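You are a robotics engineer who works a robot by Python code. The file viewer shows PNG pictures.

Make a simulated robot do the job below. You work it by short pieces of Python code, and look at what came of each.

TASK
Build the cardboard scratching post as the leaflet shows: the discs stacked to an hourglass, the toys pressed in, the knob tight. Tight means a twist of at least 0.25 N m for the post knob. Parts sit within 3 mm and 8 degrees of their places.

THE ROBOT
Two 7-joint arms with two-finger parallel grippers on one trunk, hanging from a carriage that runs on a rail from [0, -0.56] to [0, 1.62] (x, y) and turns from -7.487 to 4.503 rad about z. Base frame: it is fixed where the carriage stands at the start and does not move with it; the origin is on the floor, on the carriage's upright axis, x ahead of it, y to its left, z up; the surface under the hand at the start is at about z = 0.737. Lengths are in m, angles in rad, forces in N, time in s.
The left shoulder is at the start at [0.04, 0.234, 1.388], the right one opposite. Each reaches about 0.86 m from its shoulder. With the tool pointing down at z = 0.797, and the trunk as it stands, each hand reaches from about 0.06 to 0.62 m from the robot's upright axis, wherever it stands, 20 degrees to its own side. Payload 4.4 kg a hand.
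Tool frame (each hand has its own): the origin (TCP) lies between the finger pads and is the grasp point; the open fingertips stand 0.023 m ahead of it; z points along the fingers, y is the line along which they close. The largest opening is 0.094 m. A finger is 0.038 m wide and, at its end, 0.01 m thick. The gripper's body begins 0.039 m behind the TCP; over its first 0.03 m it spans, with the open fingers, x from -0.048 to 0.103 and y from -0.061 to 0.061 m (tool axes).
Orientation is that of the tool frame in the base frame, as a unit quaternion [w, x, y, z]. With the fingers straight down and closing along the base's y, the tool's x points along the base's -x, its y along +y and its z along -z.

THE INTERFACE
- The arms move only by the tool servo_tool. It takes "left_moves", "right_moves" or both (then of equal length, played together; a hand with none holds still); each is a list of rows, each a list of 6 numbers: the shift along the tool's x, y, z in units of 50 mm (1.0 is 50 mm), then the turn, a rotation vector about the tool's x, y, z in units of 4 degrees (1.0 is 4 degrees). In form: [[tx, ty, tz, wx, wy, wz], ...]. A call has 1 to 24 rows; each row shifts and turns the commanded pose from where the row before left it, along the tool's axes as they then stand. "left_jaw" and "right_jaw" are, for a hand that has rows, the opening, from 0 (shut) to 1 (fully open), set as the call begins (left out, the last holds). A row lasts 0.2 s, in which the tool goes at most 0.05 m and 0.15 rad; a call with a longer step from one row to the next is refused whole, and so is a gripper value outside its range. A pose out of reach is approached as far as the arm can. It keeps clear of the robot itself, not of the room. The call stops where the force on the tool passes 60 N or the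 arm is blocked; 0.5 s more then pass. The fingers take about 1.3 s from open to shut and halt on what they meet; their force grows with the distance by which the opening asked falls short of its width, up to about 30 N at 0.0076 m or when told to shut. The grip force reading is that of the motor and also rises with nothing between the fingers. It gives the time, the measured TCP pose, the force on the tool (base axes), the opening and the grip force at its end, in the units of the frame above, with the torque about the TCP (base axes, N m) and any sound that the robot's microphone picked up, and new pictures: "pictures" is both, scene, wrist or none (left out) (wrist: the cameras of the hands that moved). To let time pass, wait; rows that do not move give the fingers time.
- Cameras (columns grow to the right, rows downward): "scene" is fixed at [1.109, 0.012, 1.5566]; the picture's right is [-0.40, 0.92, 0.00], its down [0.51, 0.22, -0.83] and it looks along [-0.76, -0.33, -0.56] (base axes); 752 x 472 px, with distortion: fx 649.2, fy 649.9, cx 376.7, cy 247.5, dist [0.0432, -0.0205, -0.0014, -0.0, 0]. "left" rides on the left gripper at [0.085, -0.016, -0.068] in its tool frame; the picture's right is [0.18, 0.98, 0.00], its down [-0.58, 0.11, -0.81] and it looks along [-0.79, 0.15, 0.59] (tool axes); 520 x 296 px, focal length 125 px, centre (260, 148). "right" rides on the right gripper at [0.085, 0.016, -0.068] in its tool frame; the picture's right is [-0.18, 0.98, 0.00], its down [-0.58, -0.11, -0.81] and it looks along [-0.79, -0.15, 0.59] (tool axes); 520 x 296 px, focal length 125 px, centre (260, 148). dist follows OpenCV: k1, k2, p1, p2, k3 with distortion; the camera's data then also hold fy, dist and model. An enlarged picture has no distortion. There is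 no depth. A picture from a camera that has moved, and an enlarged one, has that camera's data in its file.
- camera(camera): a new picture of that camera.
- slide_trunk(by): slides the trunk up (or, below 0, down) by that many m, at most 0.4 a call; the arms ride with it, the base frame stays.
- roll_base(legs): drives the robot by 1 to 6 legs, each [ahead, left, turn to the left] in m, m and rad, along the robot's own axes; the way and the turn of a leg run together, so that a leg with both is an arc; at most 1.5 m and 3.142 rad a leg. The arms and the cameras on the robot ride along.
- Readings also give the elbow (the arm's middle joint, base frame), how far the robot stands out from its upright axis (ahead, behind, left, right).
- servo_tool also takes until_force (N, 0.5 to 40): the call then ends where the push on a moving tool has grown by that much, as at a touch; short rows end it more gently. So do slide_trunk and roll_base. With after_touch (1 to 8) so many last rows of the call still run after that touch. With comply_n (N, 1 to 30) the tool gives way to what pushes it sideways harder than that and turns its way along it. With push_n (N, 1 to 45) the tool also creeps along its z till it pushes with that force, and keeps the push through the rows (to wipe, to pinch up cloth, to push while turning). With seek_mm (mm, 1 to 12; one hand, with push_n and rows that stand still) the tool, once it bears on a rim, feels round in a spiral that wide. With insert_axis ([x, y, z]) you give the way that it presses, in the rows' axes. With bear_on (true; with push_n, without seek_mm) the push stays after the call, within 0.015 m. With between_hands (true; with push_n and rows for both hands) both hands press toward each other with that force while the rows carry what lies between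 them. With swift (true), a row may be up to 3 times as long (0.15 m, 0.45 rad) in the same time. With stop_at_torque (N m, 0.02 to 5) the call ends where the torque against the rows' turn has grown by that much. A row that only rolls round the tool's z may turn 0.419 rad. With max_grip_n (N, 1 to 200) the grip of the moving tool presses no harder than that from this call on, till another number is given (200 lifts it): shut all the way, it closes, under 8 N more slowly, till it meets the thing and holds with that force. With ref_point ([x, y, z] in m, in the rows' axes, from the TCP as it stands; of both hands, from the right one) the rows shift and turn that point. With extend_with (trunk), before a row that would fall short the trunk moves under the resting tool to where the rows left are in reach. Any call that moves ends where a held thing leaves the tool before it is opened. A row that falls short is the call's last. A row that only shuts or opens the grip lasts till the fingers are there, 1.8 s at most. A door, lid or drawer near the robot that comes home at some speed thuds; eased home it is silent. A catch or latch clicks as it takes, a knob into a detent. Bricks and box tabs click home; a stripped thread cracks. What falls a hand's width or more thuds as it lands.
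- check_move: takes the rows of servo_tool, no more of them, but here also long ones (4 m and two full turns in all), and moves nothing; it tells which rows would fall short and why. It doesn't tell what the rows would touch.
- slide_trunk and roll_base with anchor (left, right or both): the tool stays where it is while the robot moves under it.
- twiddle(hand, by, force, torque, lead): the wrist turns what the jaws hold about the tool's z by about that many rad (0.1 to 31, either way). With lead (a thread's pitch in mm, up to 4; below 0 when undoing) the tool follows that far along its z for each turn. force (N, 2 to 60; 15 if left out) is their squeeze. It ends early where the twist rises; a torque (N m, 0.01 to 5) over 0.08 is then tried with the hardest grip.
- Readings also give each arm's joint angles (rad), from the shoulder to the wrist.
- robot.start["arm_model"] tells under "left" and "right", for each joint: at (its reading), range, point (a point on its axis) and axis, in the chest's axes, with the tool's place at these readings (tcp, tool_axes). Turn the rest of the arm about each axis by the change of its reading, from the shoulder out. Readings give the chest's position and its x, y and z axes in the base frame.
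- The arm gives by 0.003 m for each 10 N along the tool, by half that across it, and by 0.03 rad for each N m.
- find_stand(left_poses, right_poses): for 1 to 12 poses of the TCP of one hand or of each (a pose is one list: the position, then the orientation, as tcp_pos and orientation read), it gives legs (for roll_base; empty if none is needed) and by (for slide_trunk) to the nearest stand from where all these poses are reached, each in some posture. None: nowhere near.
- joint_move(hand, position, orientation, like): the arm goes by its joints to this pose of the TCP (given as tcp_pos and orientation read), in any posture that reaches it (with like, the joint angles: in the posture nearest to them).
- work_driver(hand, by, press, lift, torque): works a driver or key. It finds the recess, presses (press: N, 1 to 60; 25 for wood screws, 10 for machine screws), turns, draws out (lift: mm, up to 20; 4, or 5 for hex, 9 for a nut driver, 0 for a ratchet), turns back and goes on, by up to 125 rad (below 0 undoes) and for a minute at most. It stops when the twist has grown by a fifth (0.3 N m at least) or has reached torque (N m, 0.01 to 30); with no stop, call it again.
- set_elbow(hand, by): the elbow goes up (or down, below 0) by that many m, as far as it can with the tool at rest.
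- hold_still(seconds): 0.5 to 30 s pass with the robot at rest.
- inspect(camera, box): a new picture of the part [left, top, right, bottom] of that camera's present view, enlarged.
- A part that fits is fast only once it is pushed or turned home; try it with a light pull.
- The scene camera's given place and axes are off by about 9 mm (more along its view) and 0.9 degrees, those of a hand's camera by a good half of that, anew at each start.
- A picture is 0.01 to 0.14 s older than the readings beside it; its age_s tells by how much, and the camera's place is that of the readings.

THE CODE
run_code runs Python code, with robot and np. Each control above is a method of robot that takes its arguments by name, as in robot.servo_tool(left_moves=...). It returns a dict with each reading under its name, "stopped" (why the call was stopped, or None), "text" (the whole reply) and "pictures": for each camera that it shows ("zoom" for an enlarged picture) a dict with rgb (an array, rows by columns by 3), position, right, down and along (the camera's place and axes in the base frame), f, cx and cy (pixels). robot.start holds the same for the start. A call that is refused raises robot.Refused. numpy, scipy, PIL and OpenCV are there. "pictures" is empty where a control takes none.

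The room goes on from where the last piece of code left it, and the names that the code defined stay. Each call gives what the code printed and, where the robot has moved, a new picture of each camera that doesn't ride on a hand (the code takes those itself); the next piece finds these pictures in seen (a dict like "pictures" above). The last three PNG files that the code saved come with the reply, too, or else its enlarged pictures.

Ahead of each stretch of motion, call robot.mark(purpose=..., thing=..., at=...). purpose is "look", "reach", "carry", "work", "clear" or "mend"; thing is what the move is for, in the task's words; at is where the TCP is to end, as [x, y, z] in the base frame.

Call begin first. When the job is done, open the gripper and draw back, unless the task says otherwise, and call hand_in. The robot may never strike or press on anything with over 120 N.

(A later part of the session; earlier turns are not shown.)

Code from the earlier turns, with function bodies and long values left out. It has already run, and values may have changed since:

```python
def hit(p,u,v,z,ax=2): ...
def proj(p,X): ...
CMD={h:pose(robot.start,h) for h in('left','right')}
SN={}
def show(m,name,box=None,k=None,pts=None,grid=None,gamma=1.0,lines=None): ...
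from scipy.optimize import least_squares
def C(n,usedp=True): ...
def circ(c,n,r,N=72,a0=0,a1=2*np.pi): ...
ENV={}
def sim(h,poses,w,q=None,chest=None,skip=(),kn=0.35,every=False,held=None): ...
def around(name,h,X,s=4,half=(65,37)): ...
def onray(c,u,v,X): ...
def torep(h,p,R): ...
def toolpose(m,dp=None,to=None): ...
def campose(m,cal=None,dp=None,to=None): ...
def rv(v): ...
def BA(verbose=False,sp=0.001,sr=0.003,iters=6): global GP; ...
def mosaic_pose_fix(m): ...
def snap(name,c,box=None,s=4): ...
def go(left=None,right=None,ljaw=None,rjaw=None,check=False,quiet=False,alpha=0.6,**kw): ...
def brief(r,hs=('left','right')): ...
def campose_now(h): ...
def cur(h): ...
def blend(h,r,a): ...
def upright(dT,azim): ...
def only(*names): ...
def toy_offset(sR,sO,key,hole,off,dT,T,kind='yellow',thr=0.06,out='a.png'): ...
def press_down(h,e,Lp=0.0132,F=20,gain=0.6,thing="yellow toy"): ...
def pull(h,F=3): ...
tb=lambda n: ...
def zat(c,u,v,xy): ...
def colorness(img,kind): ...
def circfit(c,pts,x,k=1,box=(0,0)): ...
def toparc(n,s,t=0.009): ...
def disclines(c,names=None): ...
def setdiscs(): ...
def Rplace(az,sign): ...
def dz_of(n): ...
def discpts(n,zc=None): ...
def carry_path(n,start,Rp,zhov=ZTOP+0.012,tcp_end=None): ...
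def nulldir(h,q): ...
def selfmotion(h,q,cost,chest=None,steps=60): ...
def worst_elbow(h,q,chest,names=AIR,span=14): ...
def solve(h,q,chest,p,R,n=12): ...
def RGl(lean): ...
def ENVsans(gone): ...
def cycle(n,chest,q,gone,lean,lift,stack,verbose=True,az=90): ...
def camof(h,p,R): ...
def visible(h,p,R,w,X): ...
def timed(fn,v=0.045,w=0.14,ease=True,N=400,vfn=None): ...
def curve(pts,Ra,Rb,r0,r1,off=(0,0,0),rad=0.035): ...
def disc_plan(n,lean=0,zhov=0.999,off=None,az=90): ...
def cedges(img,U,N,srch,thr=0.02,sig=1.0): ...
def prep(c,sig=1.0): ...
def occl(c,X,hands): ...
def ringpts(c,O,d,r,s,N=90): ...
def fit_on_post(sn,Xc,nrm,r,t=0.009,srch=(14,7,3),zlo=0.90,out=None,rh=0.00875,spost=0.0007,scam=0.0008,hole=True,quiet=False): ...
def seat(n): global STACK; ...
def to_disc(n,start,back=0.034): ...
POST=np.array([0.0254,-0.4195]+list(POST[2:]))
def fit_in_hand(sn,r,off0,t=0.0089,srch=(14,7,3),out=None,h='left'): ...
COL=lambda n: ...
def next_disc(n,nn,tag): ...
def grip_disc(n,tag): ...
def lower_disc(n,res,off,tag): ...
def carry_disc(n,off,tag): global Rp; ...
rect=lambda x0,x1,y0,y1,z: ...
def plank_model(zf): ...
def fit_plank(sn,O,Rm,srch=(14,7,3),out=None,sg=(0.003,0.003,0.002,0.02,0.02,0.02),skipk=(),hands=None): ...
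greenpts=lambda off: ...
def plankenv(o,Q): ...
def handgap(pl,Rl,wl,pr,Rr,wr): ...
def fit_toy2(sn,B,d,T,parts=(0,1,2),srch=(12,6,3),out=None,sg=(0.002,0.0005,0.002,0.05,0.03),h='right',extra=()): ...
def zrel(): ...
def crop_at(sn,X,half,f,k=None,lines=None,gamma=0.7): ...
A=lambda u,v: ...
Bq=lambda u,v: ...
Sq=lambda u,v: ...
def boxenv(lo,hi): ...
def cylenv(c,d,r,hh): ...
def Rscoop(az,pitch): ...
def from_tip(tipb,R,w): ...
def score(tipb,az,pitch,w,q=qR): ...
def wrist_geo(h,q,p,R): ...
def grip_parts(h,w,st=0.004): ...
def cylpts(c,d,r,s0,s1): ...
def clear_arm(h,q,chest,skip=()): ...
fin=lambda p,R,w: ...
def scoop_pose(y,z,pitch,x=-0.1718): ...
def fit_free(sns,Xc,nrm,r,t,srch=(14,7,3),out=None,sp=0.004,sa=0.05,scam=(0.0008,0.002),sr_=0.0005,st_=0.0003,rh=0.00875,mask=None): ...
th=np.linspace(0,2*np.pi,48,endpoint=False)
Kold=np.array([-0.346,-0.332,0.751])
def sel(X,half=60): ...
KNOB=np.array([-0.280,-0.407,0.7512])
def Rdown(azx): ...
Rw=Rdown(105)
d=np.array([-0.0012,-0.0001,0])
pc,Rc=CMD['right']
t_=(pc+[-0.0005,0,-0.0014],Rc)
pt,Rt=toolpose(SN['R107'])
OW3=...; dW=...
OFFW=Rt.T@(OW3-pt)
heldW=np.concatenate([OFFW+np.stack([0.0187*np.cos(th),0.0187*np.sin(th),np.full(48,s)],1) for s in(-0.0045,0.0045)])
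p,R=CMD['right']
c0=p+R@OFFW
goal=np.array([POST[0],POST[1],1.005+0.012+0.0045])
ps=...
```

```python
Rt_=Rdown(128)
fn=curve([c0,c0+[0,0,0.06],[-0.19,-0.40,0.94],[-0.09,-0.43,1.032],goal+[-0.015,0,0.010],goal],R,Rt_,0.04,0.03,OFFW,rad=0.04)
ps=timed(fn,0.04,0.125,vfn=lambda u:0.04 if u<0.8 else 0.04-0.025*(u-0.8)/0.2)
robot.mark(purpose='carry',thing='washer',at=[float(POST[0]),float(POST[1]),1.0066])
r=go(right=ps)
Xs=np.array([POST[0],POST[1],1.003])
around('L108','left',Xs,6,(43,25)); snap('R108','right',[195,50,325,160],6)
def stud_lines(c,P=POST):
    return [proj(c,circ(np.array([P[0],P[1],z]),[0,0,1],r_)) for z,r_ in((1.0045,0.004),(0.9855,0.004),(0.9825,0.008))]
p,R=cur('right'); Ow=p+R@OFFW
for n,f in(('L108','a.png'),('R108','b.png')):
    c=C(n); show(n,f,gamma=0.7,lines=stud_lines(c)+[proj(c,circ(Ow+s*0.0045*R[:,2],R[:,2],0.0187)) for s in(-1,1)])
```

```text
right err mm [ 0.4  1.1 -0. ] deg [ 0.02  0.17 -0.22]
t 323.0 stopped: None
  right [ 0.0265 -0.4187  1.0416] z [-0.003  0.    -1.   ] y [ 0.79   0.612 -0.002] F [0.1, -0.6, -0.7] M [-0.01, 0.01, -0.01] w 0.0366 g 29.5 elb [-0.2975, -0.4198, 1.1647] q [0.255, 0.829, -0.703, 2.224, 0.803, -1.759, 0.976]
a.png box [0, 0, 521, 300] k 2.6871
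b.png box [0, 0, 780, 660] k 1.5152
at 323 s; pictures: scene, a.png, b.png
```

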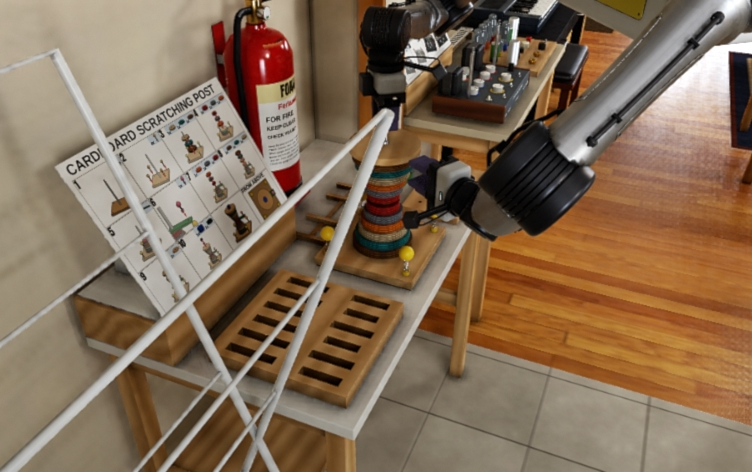

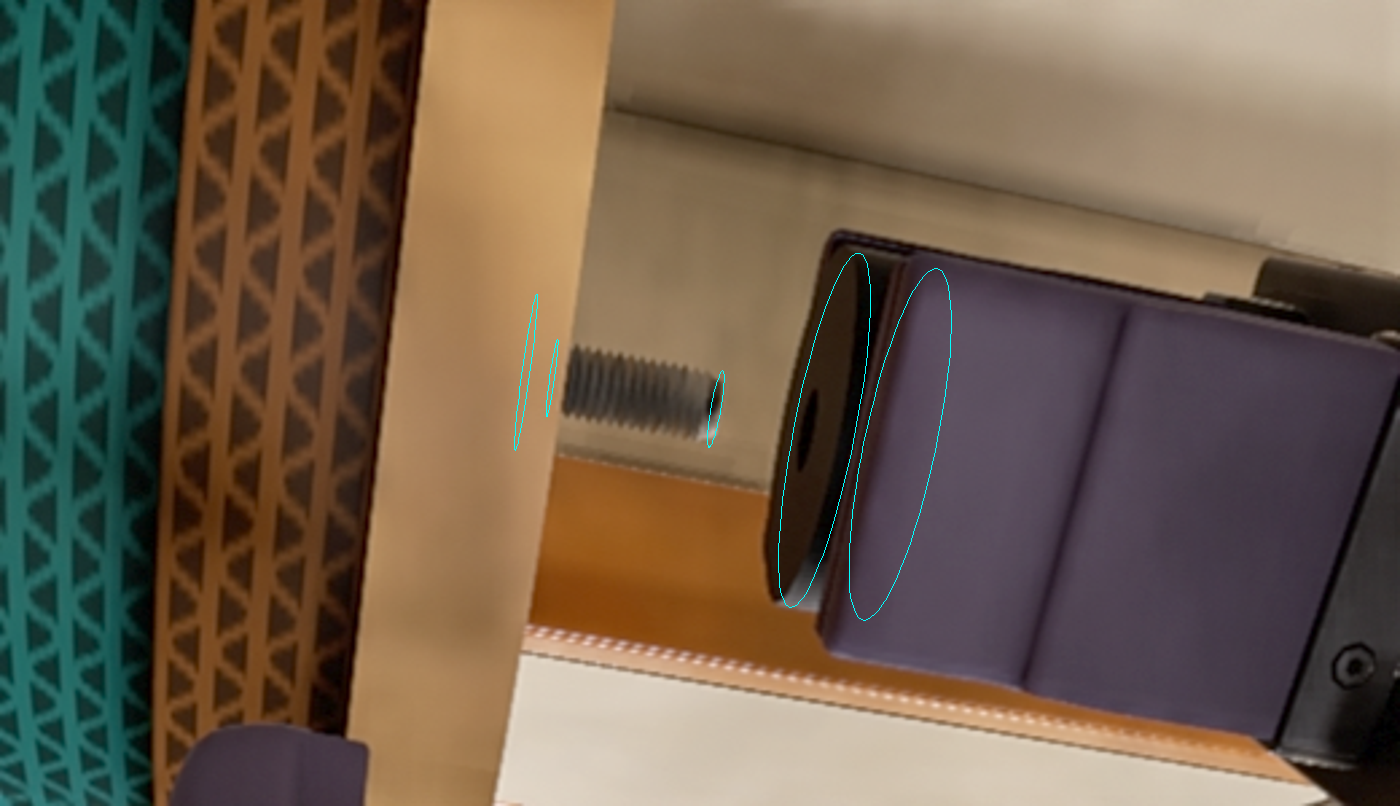

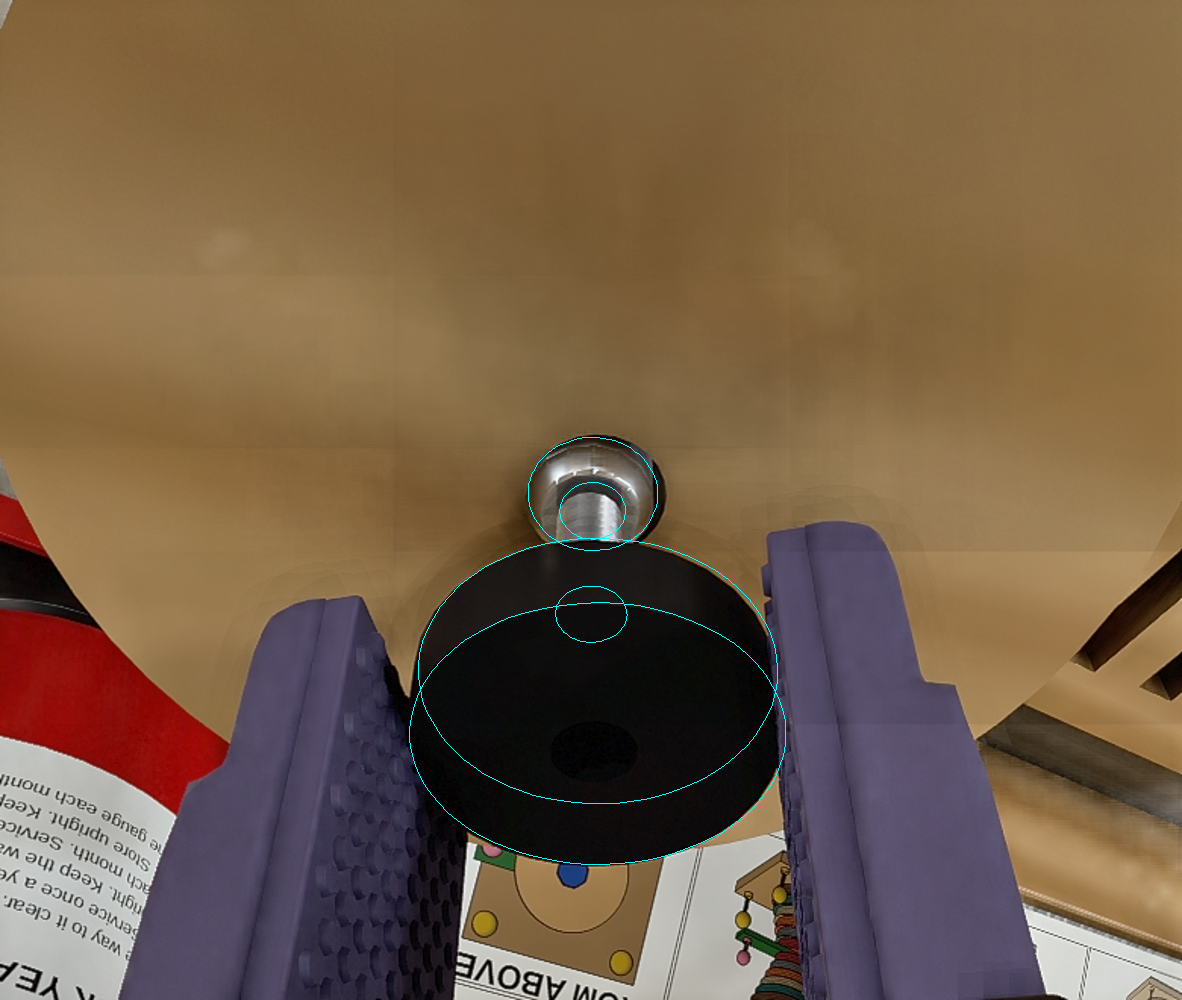

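```python
show('L108','a.png',box=[195,105,325,200],gamma=0.5,grid=10); show('R108','b.png',box=[330,270,450,370],gamma=0.8,grid=10)
pt,Rt=toolpose(SN['R108'])
OW3,dW,xW=fit_free(['R108'],pt+Rt@OFFW,np.array([0,0,1.]),0.01874,0.0045,srch=(7,3),scam=(0.00001,),sa=0.02,sr_=0.00003,st_=0.00005,rh=0.0044)
print('rel tool',(Rt.T@(OW3-pt)).round(4))
```

```text
a.png box [195, 105, 325, 200] k 10.5263
b.png box [330, 270, 450, 370] k 10.0
O [ 0.0256 -0.419   1.0214] nrm [0.003 0.003 1.   ] dr,dt,drh [-0.  0.  0.] cams [-0.  0.  0.] [(0, 'd', 93, np.float64(0.04))]
rel tool [0.0007 0.     0.0202]
at 323 s; pictures: a.png, b.png
```

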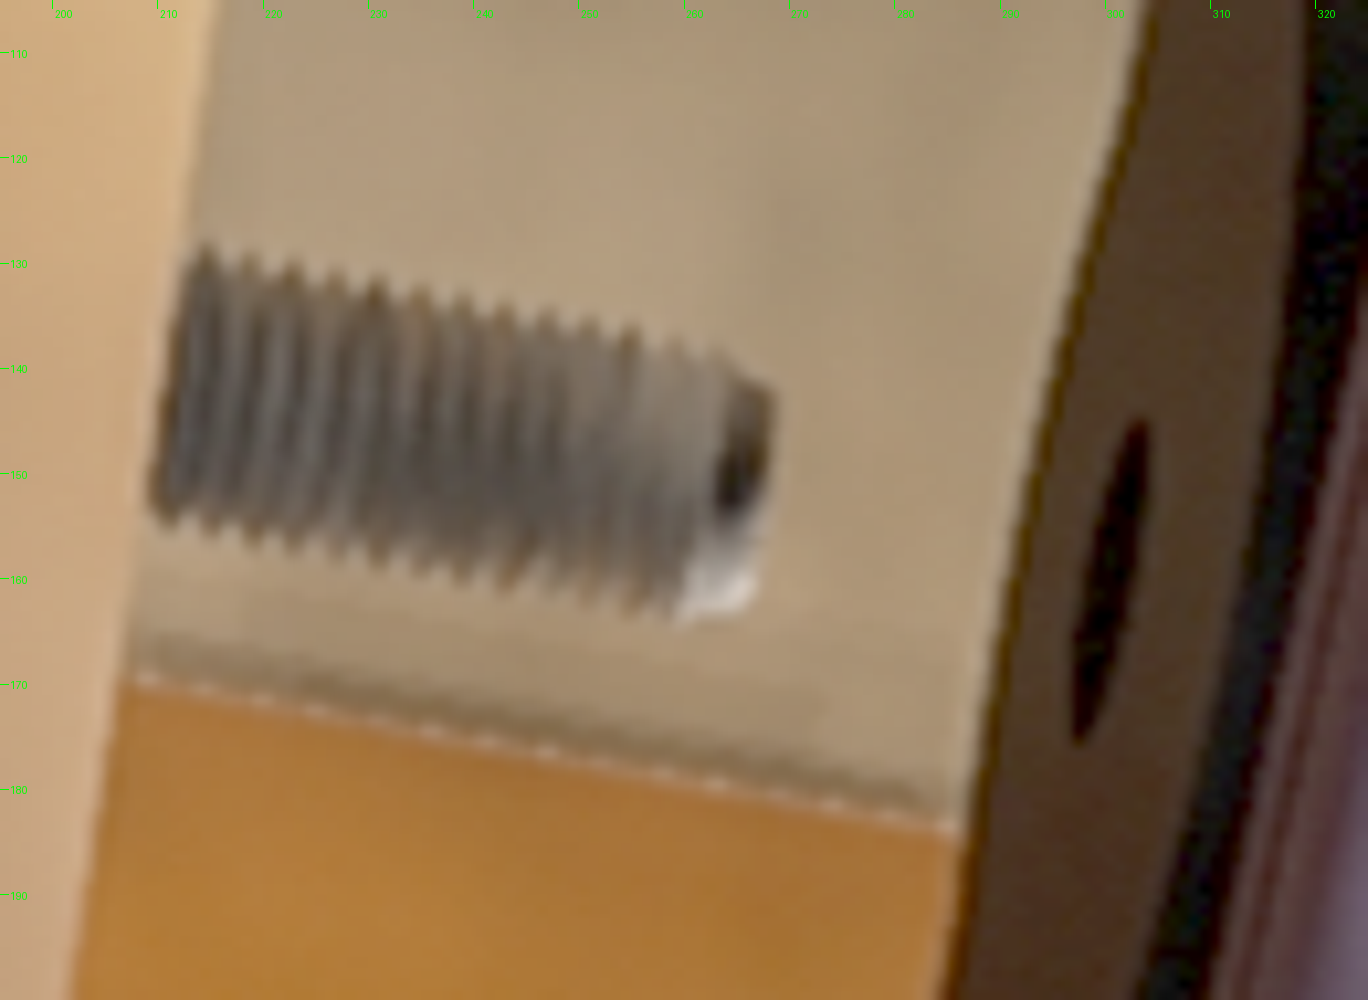

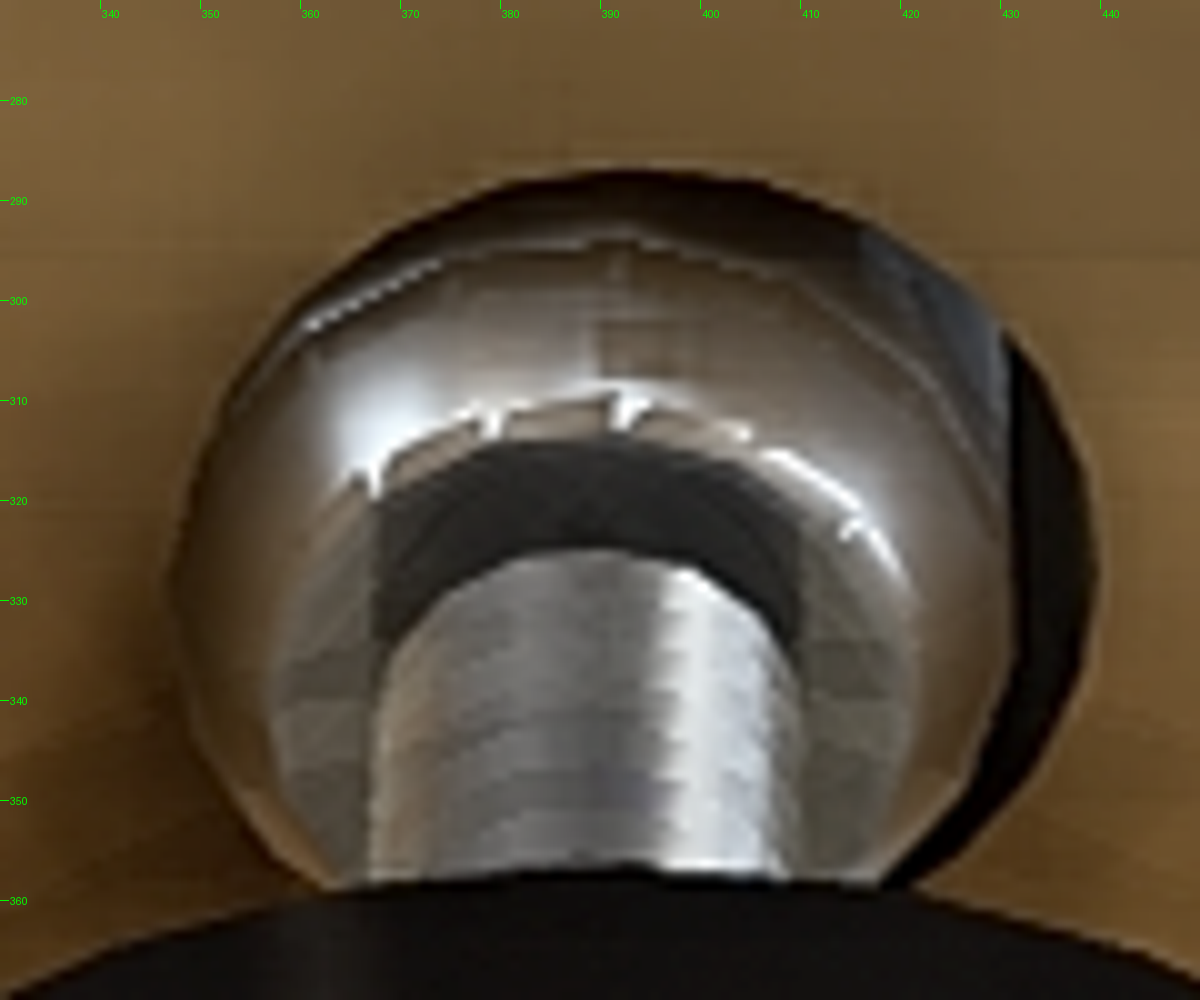

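```python
def rayd(c,u,v):
    d=c['right']*(u-c['cx'])/c['f']+c['down']*(v-c['cy'])/c['f']+c['along']; return d/np.linalg.norm(d)
def lat(c,u,v,Xref):
    """sideways offset of the ray from the vertical through Xref, the side vector, and the height where it passes"""
    d=rayd(c,u,v); w=np.array([Xref[0],Xref[1]])-c['position'][:2]; L=np.linalg.norm(w); w/=L; n=np.array([-w[1],w[0]]); s=L/(d[:2]@w)
    return s*(d[:2]@n),n,c['position'][2]+s*d[2]
cL,cR=C('L108'),C('R108')
s1,nL,z1=lat(cL,213,141.8,POST); s2,_,z2=lat(cL,261,151.2,POST); sw,_,zw=lat(cL,300.3,160.5,POST); _,_,zt=lat(cL,267.2,152.3,POST)
print('left: stud',round(s1*1e3,2),round(s2*1e3,2),'z',z1.round(4),z2.round(4),'top',zt.round(4),'washer',round(sw*1e3,2),zw.round(4))
sr,nR,zr=lat(cR,388.5,345,POST); ub=proj(cR,OW3-[0,0,0.0045])[0]; swr,_,_=lat(cR,*ub,POST)
print('right: stud',round(sr*1e3,2),zr.round(4),'washer',round(swr*1e3,2))
off=np.linalg.solve(np.stack([nL,nR]),[sw-(s1+s2)/2,swr-sr]); print('washer - stud mm',(off*1e3).round(2),'gap',round((zw-zt)*1e3,1))
```

```text
left: stud 0.12 0.02 z 0.9878 1.0028 top 1.0048 washer -0.5 1.0154
right: stud -0.47 0.9877 washer 0.41
washer - stud mm [0.49 0.99] gap 10.6
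at 323 s; pictures: none, as the robot has not moved
```

```python
pc,Rc=CMD['right']; d=np.r_[-0.8*off,0]
ps=[(pc+d+[0,0,-dz],Rt_) for dz in (0.004,0.0080)]
r=go(right=ps,alpha=0.3)
around('L109','left',Xs,6,(43,25)); snap('R109','right',[195,50,325,160],6)
show('L109','a.png',box=[195,105,325,200],gamma=0.5,grid=10); show('R109','b.png',box=[310,290,470,400],gamma=0.7,grid=10)
pt,Rt=toolpose(SN['R109']); OW3=pt+Rt@[0.0007,0,0.0202]
```

```text
right err mm [ 0.2 -0.  -1.1] deg [0.04 0.12 0.35]
t 323.7 stopped: None
  right [ 0.0257 -0.4211  1.0328] z [-0.001 -0.001 -1.   ] y [ 0.784  0.621 -0.001] F [0.7, 0.4, -0.9] M [-0.01, 0.02, 0.01] w 0.0366 g 29.9 elb [-0.2974, -0.4176, 1.1617] q [0.248, 0.829, -0.71, 2.206, 0.791, -1.738, 0.956]
a.png box [195, 105, 325, 200] k 10.5263
b.png box [310, 290, 470, 400] k 8.75
at 324 s; pictures: scene, a.png, b.png
```

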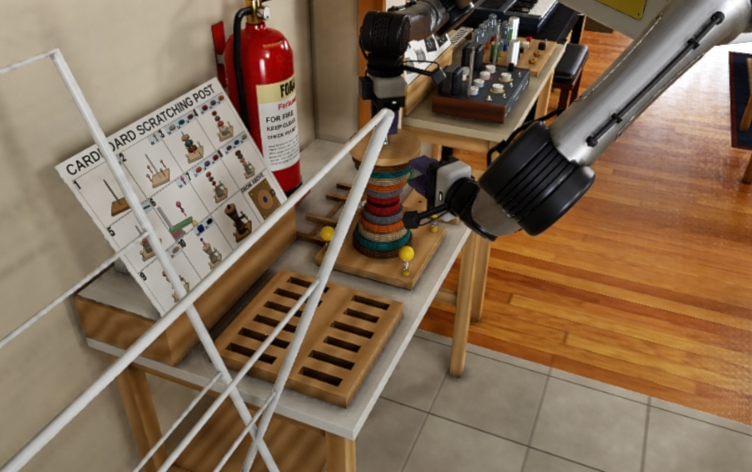

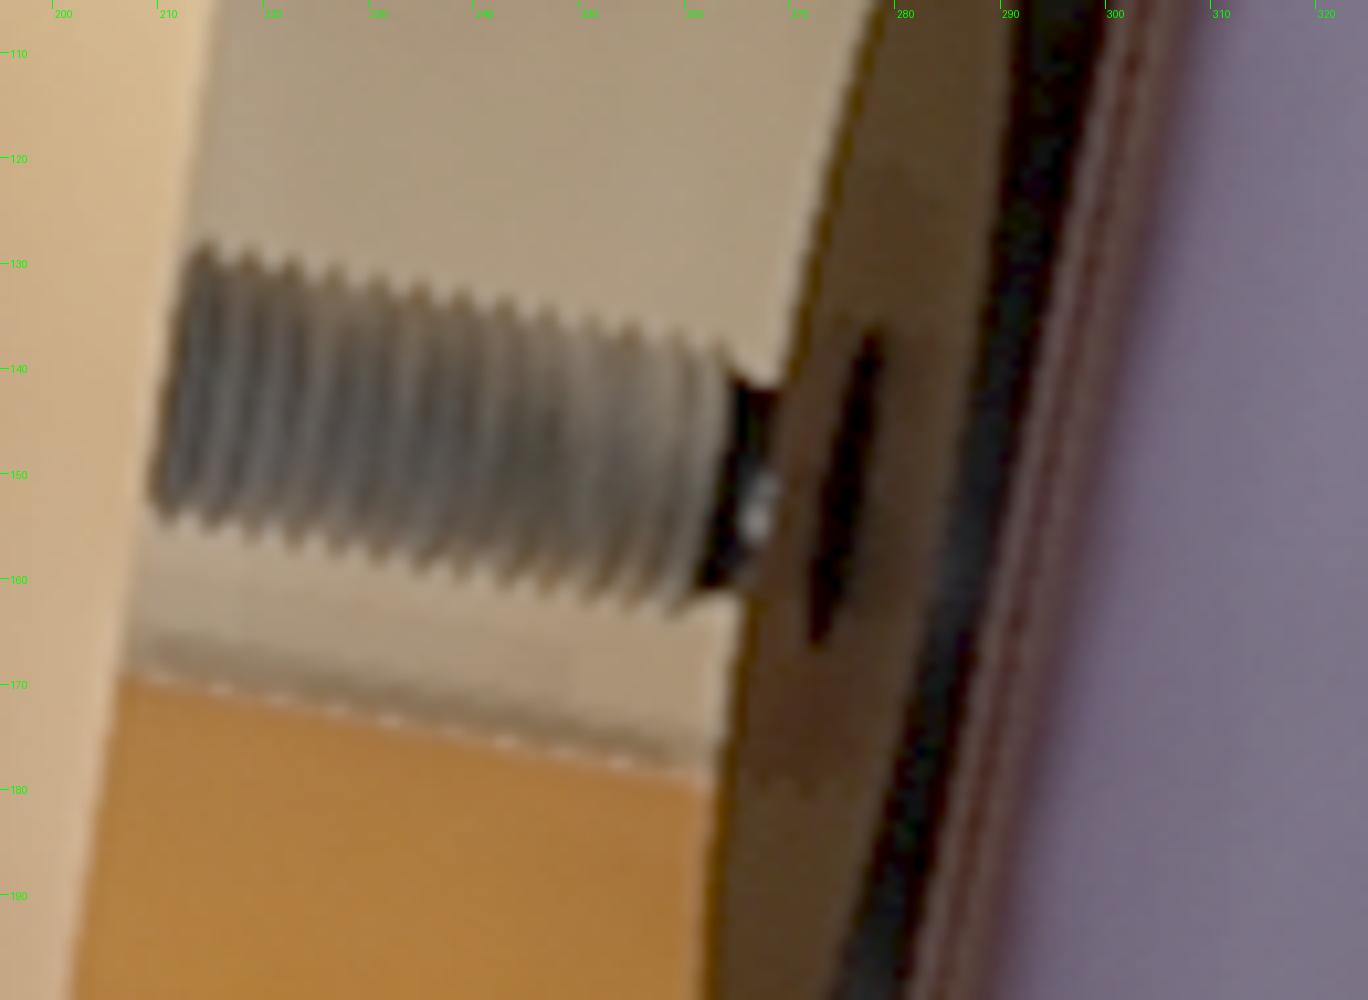

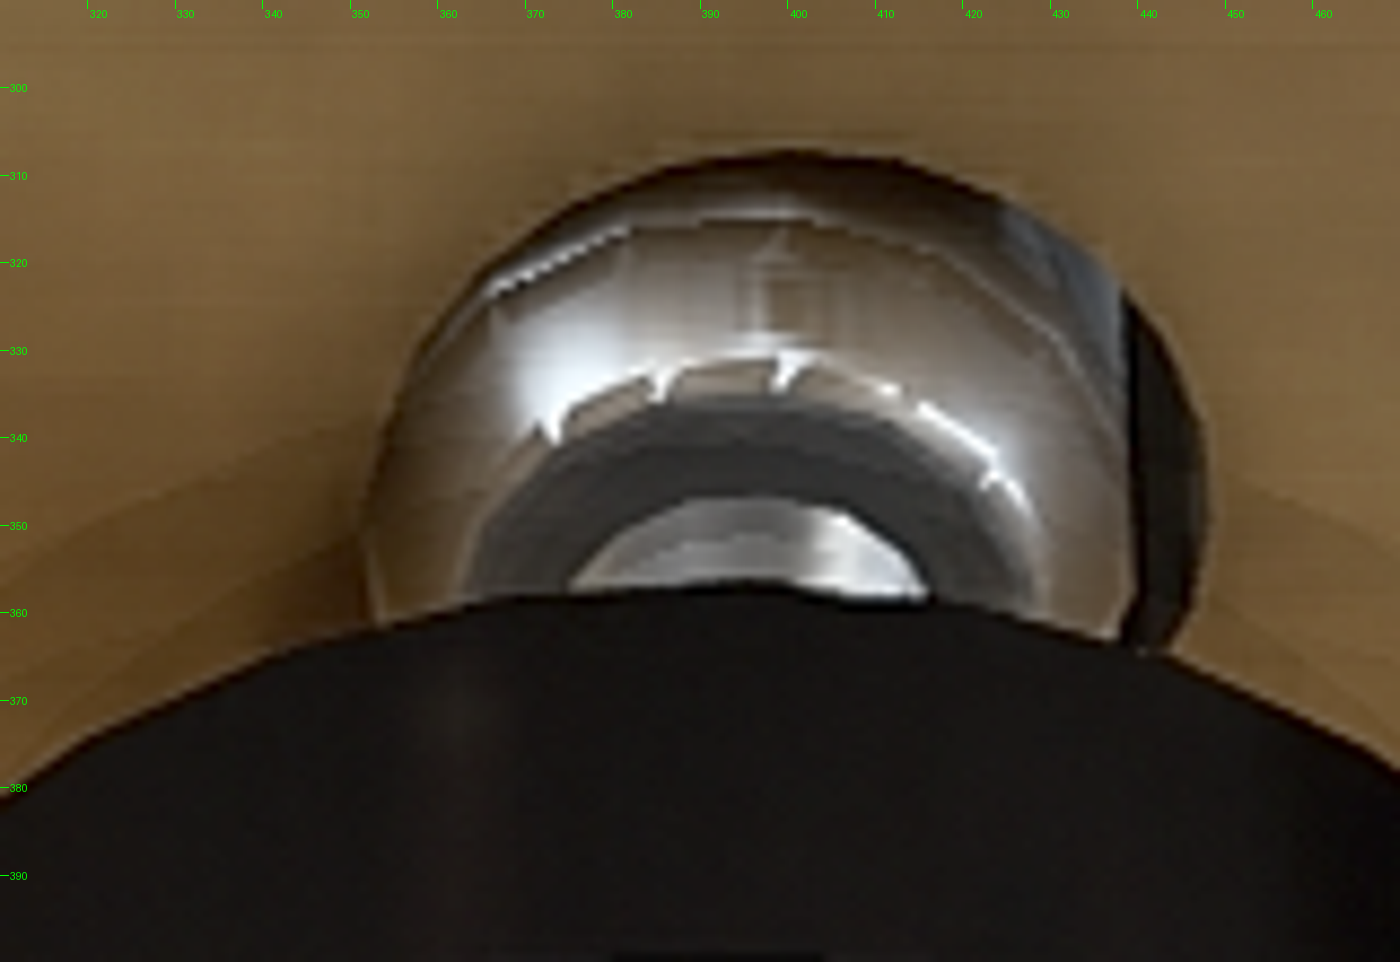

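```python
cL,cR=C('L109'),C('R109')
s1,nL,z1=lat(cL,213,141.6,POST); s2,_,z2=lat(cL,261,151.0,POST); sw,_,zw=lat(cL,275.3,151.2,POST); _,_,zt=lat(cL,267.2,152.1,POST)
sr,nR,zr=lat(cR,395.5,360,POST); ub=proj(cR,OW3-[0,0,0.0045])[0]; swr,_,_=lat(cR,*ub,POST)
off=np.linalg.solve(np.stack([nL,nR]),[sw-(s1+s2)/2,swr-sr]); print('washer - stud mm',(off*1e3).round(2),'gap',round((zw-zt)*1e3,1))
assert np.linalg.norm(off)<0.0016
pc,Rc=CMD['right']; d=np.r_[-0.85*off,0]
ps=[(pc+d+[0,0,-dz],Rc) for dz in (0.0008,0.003,0.006,0.011,0.016,0.0195,0.0215)]
r=go(right=ps,alpha=0.2,until_force=5)
around('L110','left',Xs,6,(43,25)); snap('R110','right',[195,50,325,160],6)
show('L110','a.png',gamma=0.6); show('R110','b.png',gamma=0.6)
```

```text
washer - stud mm [-0.08 -0.8 ] gap 2.4
right err mm [-0.2 -0.1 -0.8] deg [-0.1   0.08  0.3 ]
t 325.5 stopped: None
  right [ 0.0261 -0.4199  1.0117] z [-0.002 -0.002 -1.   ] y [ 0.784  0.621 -0.003] F [-0.7, 0.2, -0.5] M [0.0, 0.0, -0.01] w 0.0366 g 30.0 elb [-0.3008, -0.4118, 1.1568] q [0.223, 0.82, -0.73, 2.162, 0.752, -1.688, 0.935]
a.png box [0, 0, 520, 300] k 2.6923
b.png box [0, 0, 780, 660] k 1.5152
at 326 s; pictures: scene, a.png, b.png
```

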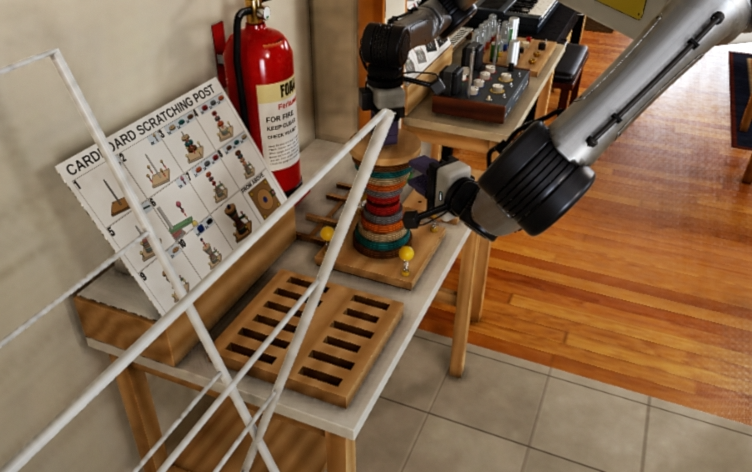

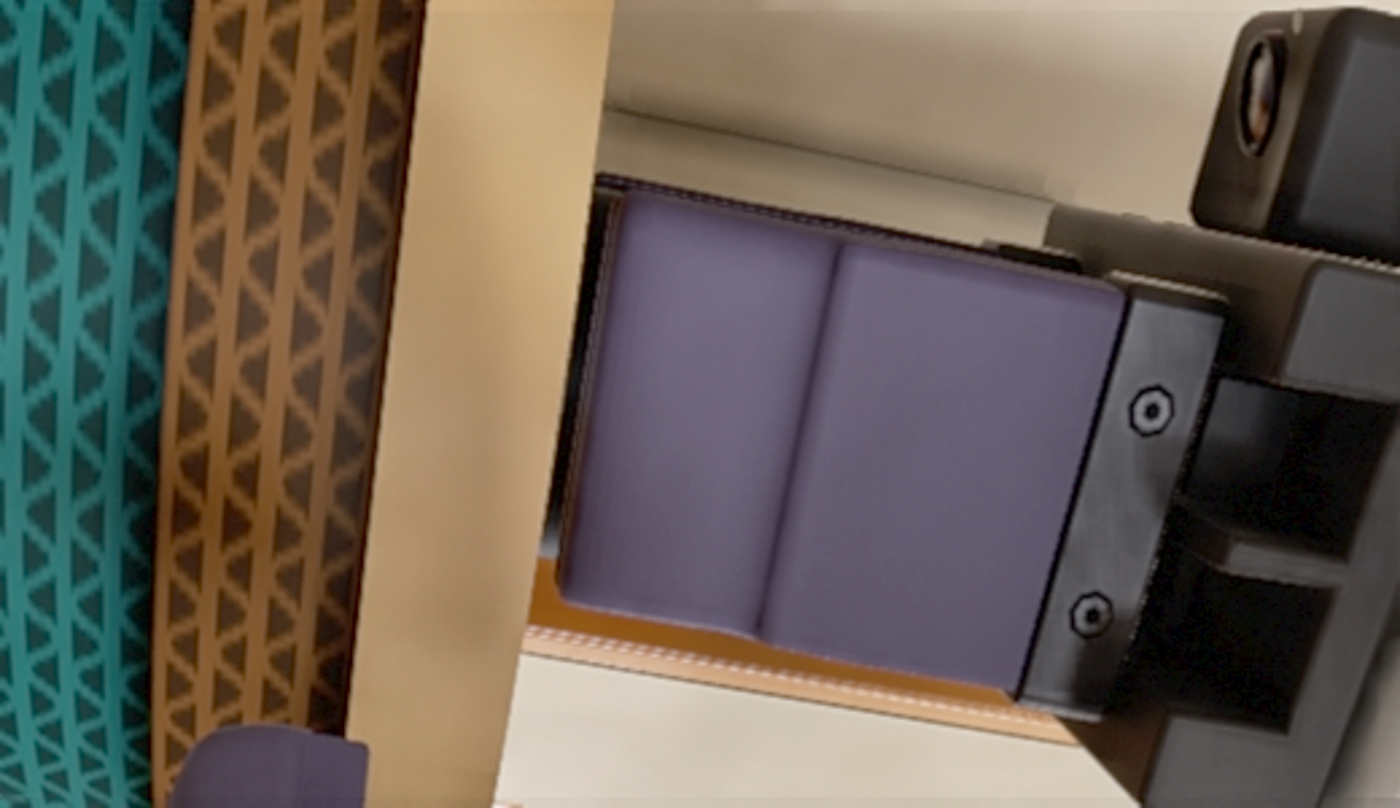

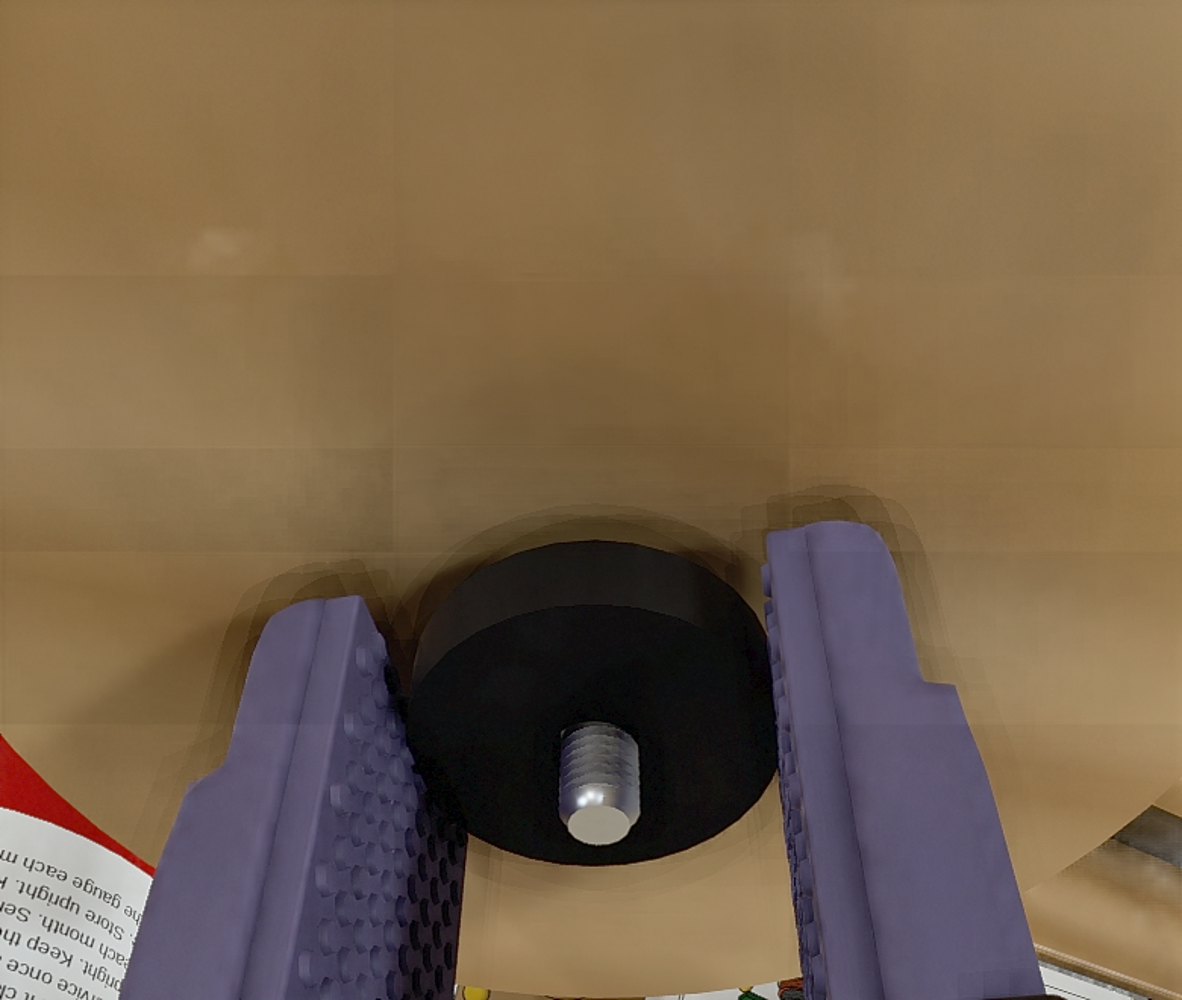

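```python
def prism(x,N,r=None,h=None):
    a=x[3]+2*np.pi*np.arange(N)/N; r=x[4]; V=np.stack([x[0]+r*np.cos(a),x[1]+r*np.sin(a)],1)
    return np.c_[V,np.full(N,x[2])],np.c_[V,np.full(N,x[2]+x[5])]
from scipy.spatial import ConvexHull
def bluemask(c):
    a=c['rgb'].astype(float); return (a[...,2]>1.35*a[...,1]*0.98)&(a[...,2]>2.0*a[...,0])&(a[...,2]>25)
import cv2
def blue_contour(n,X,hands):
    c=C(n); m=bluemask(c).astype(np.uint8); m=cv2.morphologyEx(m,cv2.MORPH_CLOSE,np.ones((3,3),np.uint8))
    cs,_=cv2.findContours(m,cv2.RETR_EXTERNAL,cv2.CHAIN_APPROX_NONE); u=proj(c,X)[0]
    cs=[k[:,0,:].astype(float) for k in cs if len(k)>40]; k=min(cs,key=lambda k:np.linalg.norm(k.mean(0)-u)); return k+0.5
cR=C('R105'); k=blue_contour('R105',KNOB,None); k=k[k[:,0]>438]
kL=blue_contour('L105w',KNOB,None); cL=C('L105w')
def hull_d(c,x,N,E,dp=(0,0,0)):
    B,T=prism(x,N); U=proj(dict(c,position=c['position']+dp),np.vstack([B,T])); eq=ConvexHull(U).equations; return (E@eq[:,:2].T+eq[:,2]).max(1)+0.5
for N in (8,9,10,12):
    best=None
    for a0 in np.linspace(0,2*np.pi/N,5,endpoint=False):
        f=lambda x:np.r_[hull_d(cR,x,N,k),0.5*hull_d(cL,x,N,kL,x[6:9]),(x[2]-0.7392)/0.0002,x[6:9]/0.001]
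        s=least_squares(f,np.r_[KNOB[0],KNOB[1],0.7392,a0,0.02,0.024,0,0,0],x_scale=[1e-3,1e-3,1e-3,0.1,1e-3,1e-3,1e-3,1e-3,1e-3],loss='soft_l1',f_scale=0.7)
        if best is None or s.cost<best.cost: best=s
    print(N,round(best.cost,1),best.x.round(4),np.degrees(best.x[3])%(360/N))
    if N==10: xk=best.x
B,T=prism(xk,10); show('R105','a.png',box=[400,510,540,660],gamma=0.6,lines=[proj(cR,np.vstack([B,B[:1]])),proj(cR,np.vstack([T,T[:1]]))])
```

```text
8 73.7 [-0.2834 -0.4027  0.7407  0.3307  0.0187  0.0221  0.0022  0.007   0.0027] 18.945427753825214
9 85.3 [-0.2838 -0.4027  0.7408  0.294   0.0188  0.0217  0.0021  0.0072  0.0029] 16.84319726932788
10 91.1 [-0.284  -0.4037  0.7402  0.2693  0.0191  0.0216  0.0022  0.0063  0.0023] 15.43055896089872
12 83.2 [-0.2837 -0.4032  0.7405  0.2149  0.0185  0.0218  0.0022  0.0067  0.0026] 12.314773898065177
a.png box [400, 510, 540, 660] k 6.6667
at 326 s; pictures: a.png
```

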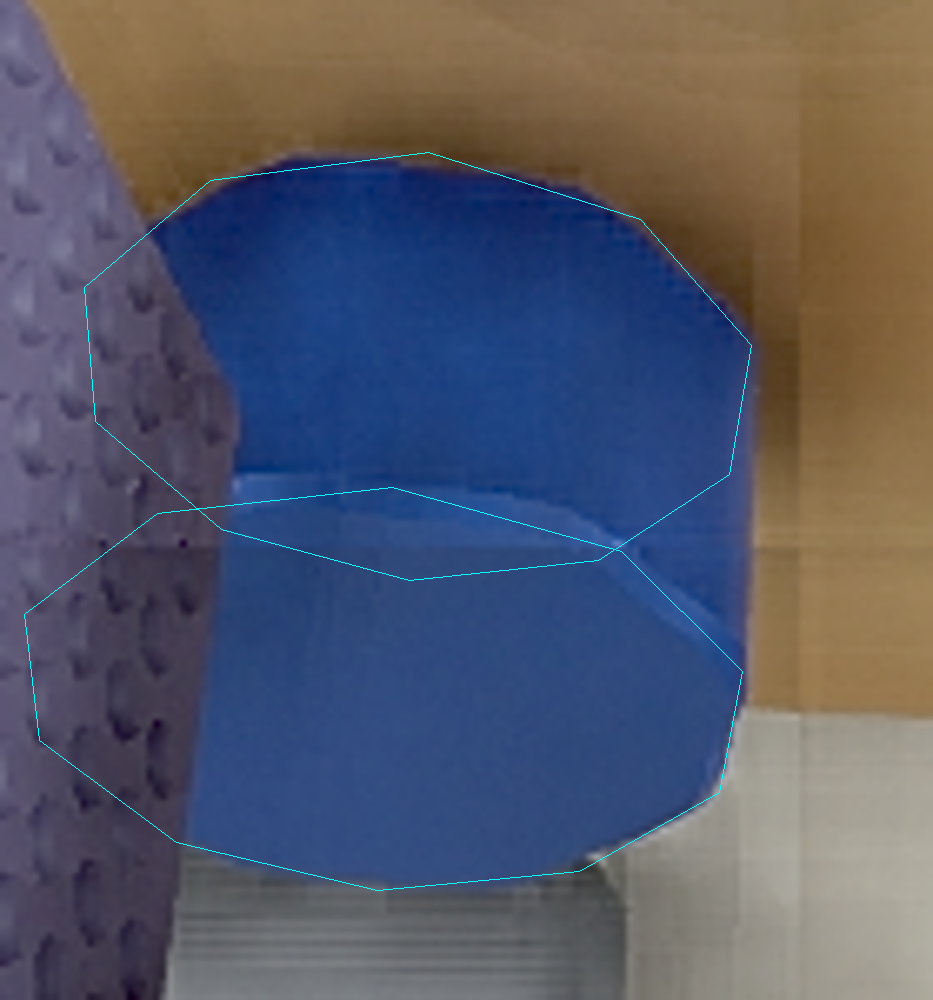

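```python
c=C('R9'); k9=blue_contour('R9',Kold,None)
show('R9','a.png',box=[1320,470,1530,650],gamma=0.6,pts=None)
kk=np.array([hit(c,u,v,0.7632)[:2] for u,v in k9]); 
import PIL
show('L105w','b.png',box=[235,55,325,145],gamma=0.6,lines=[kL])
```

```text
a.png box [1320, 470, 1530, 650] k 5.5556
b.png box [235, 55, 325, 145] k 11.1111
at 326 s; pictures: a.png, b.png
```

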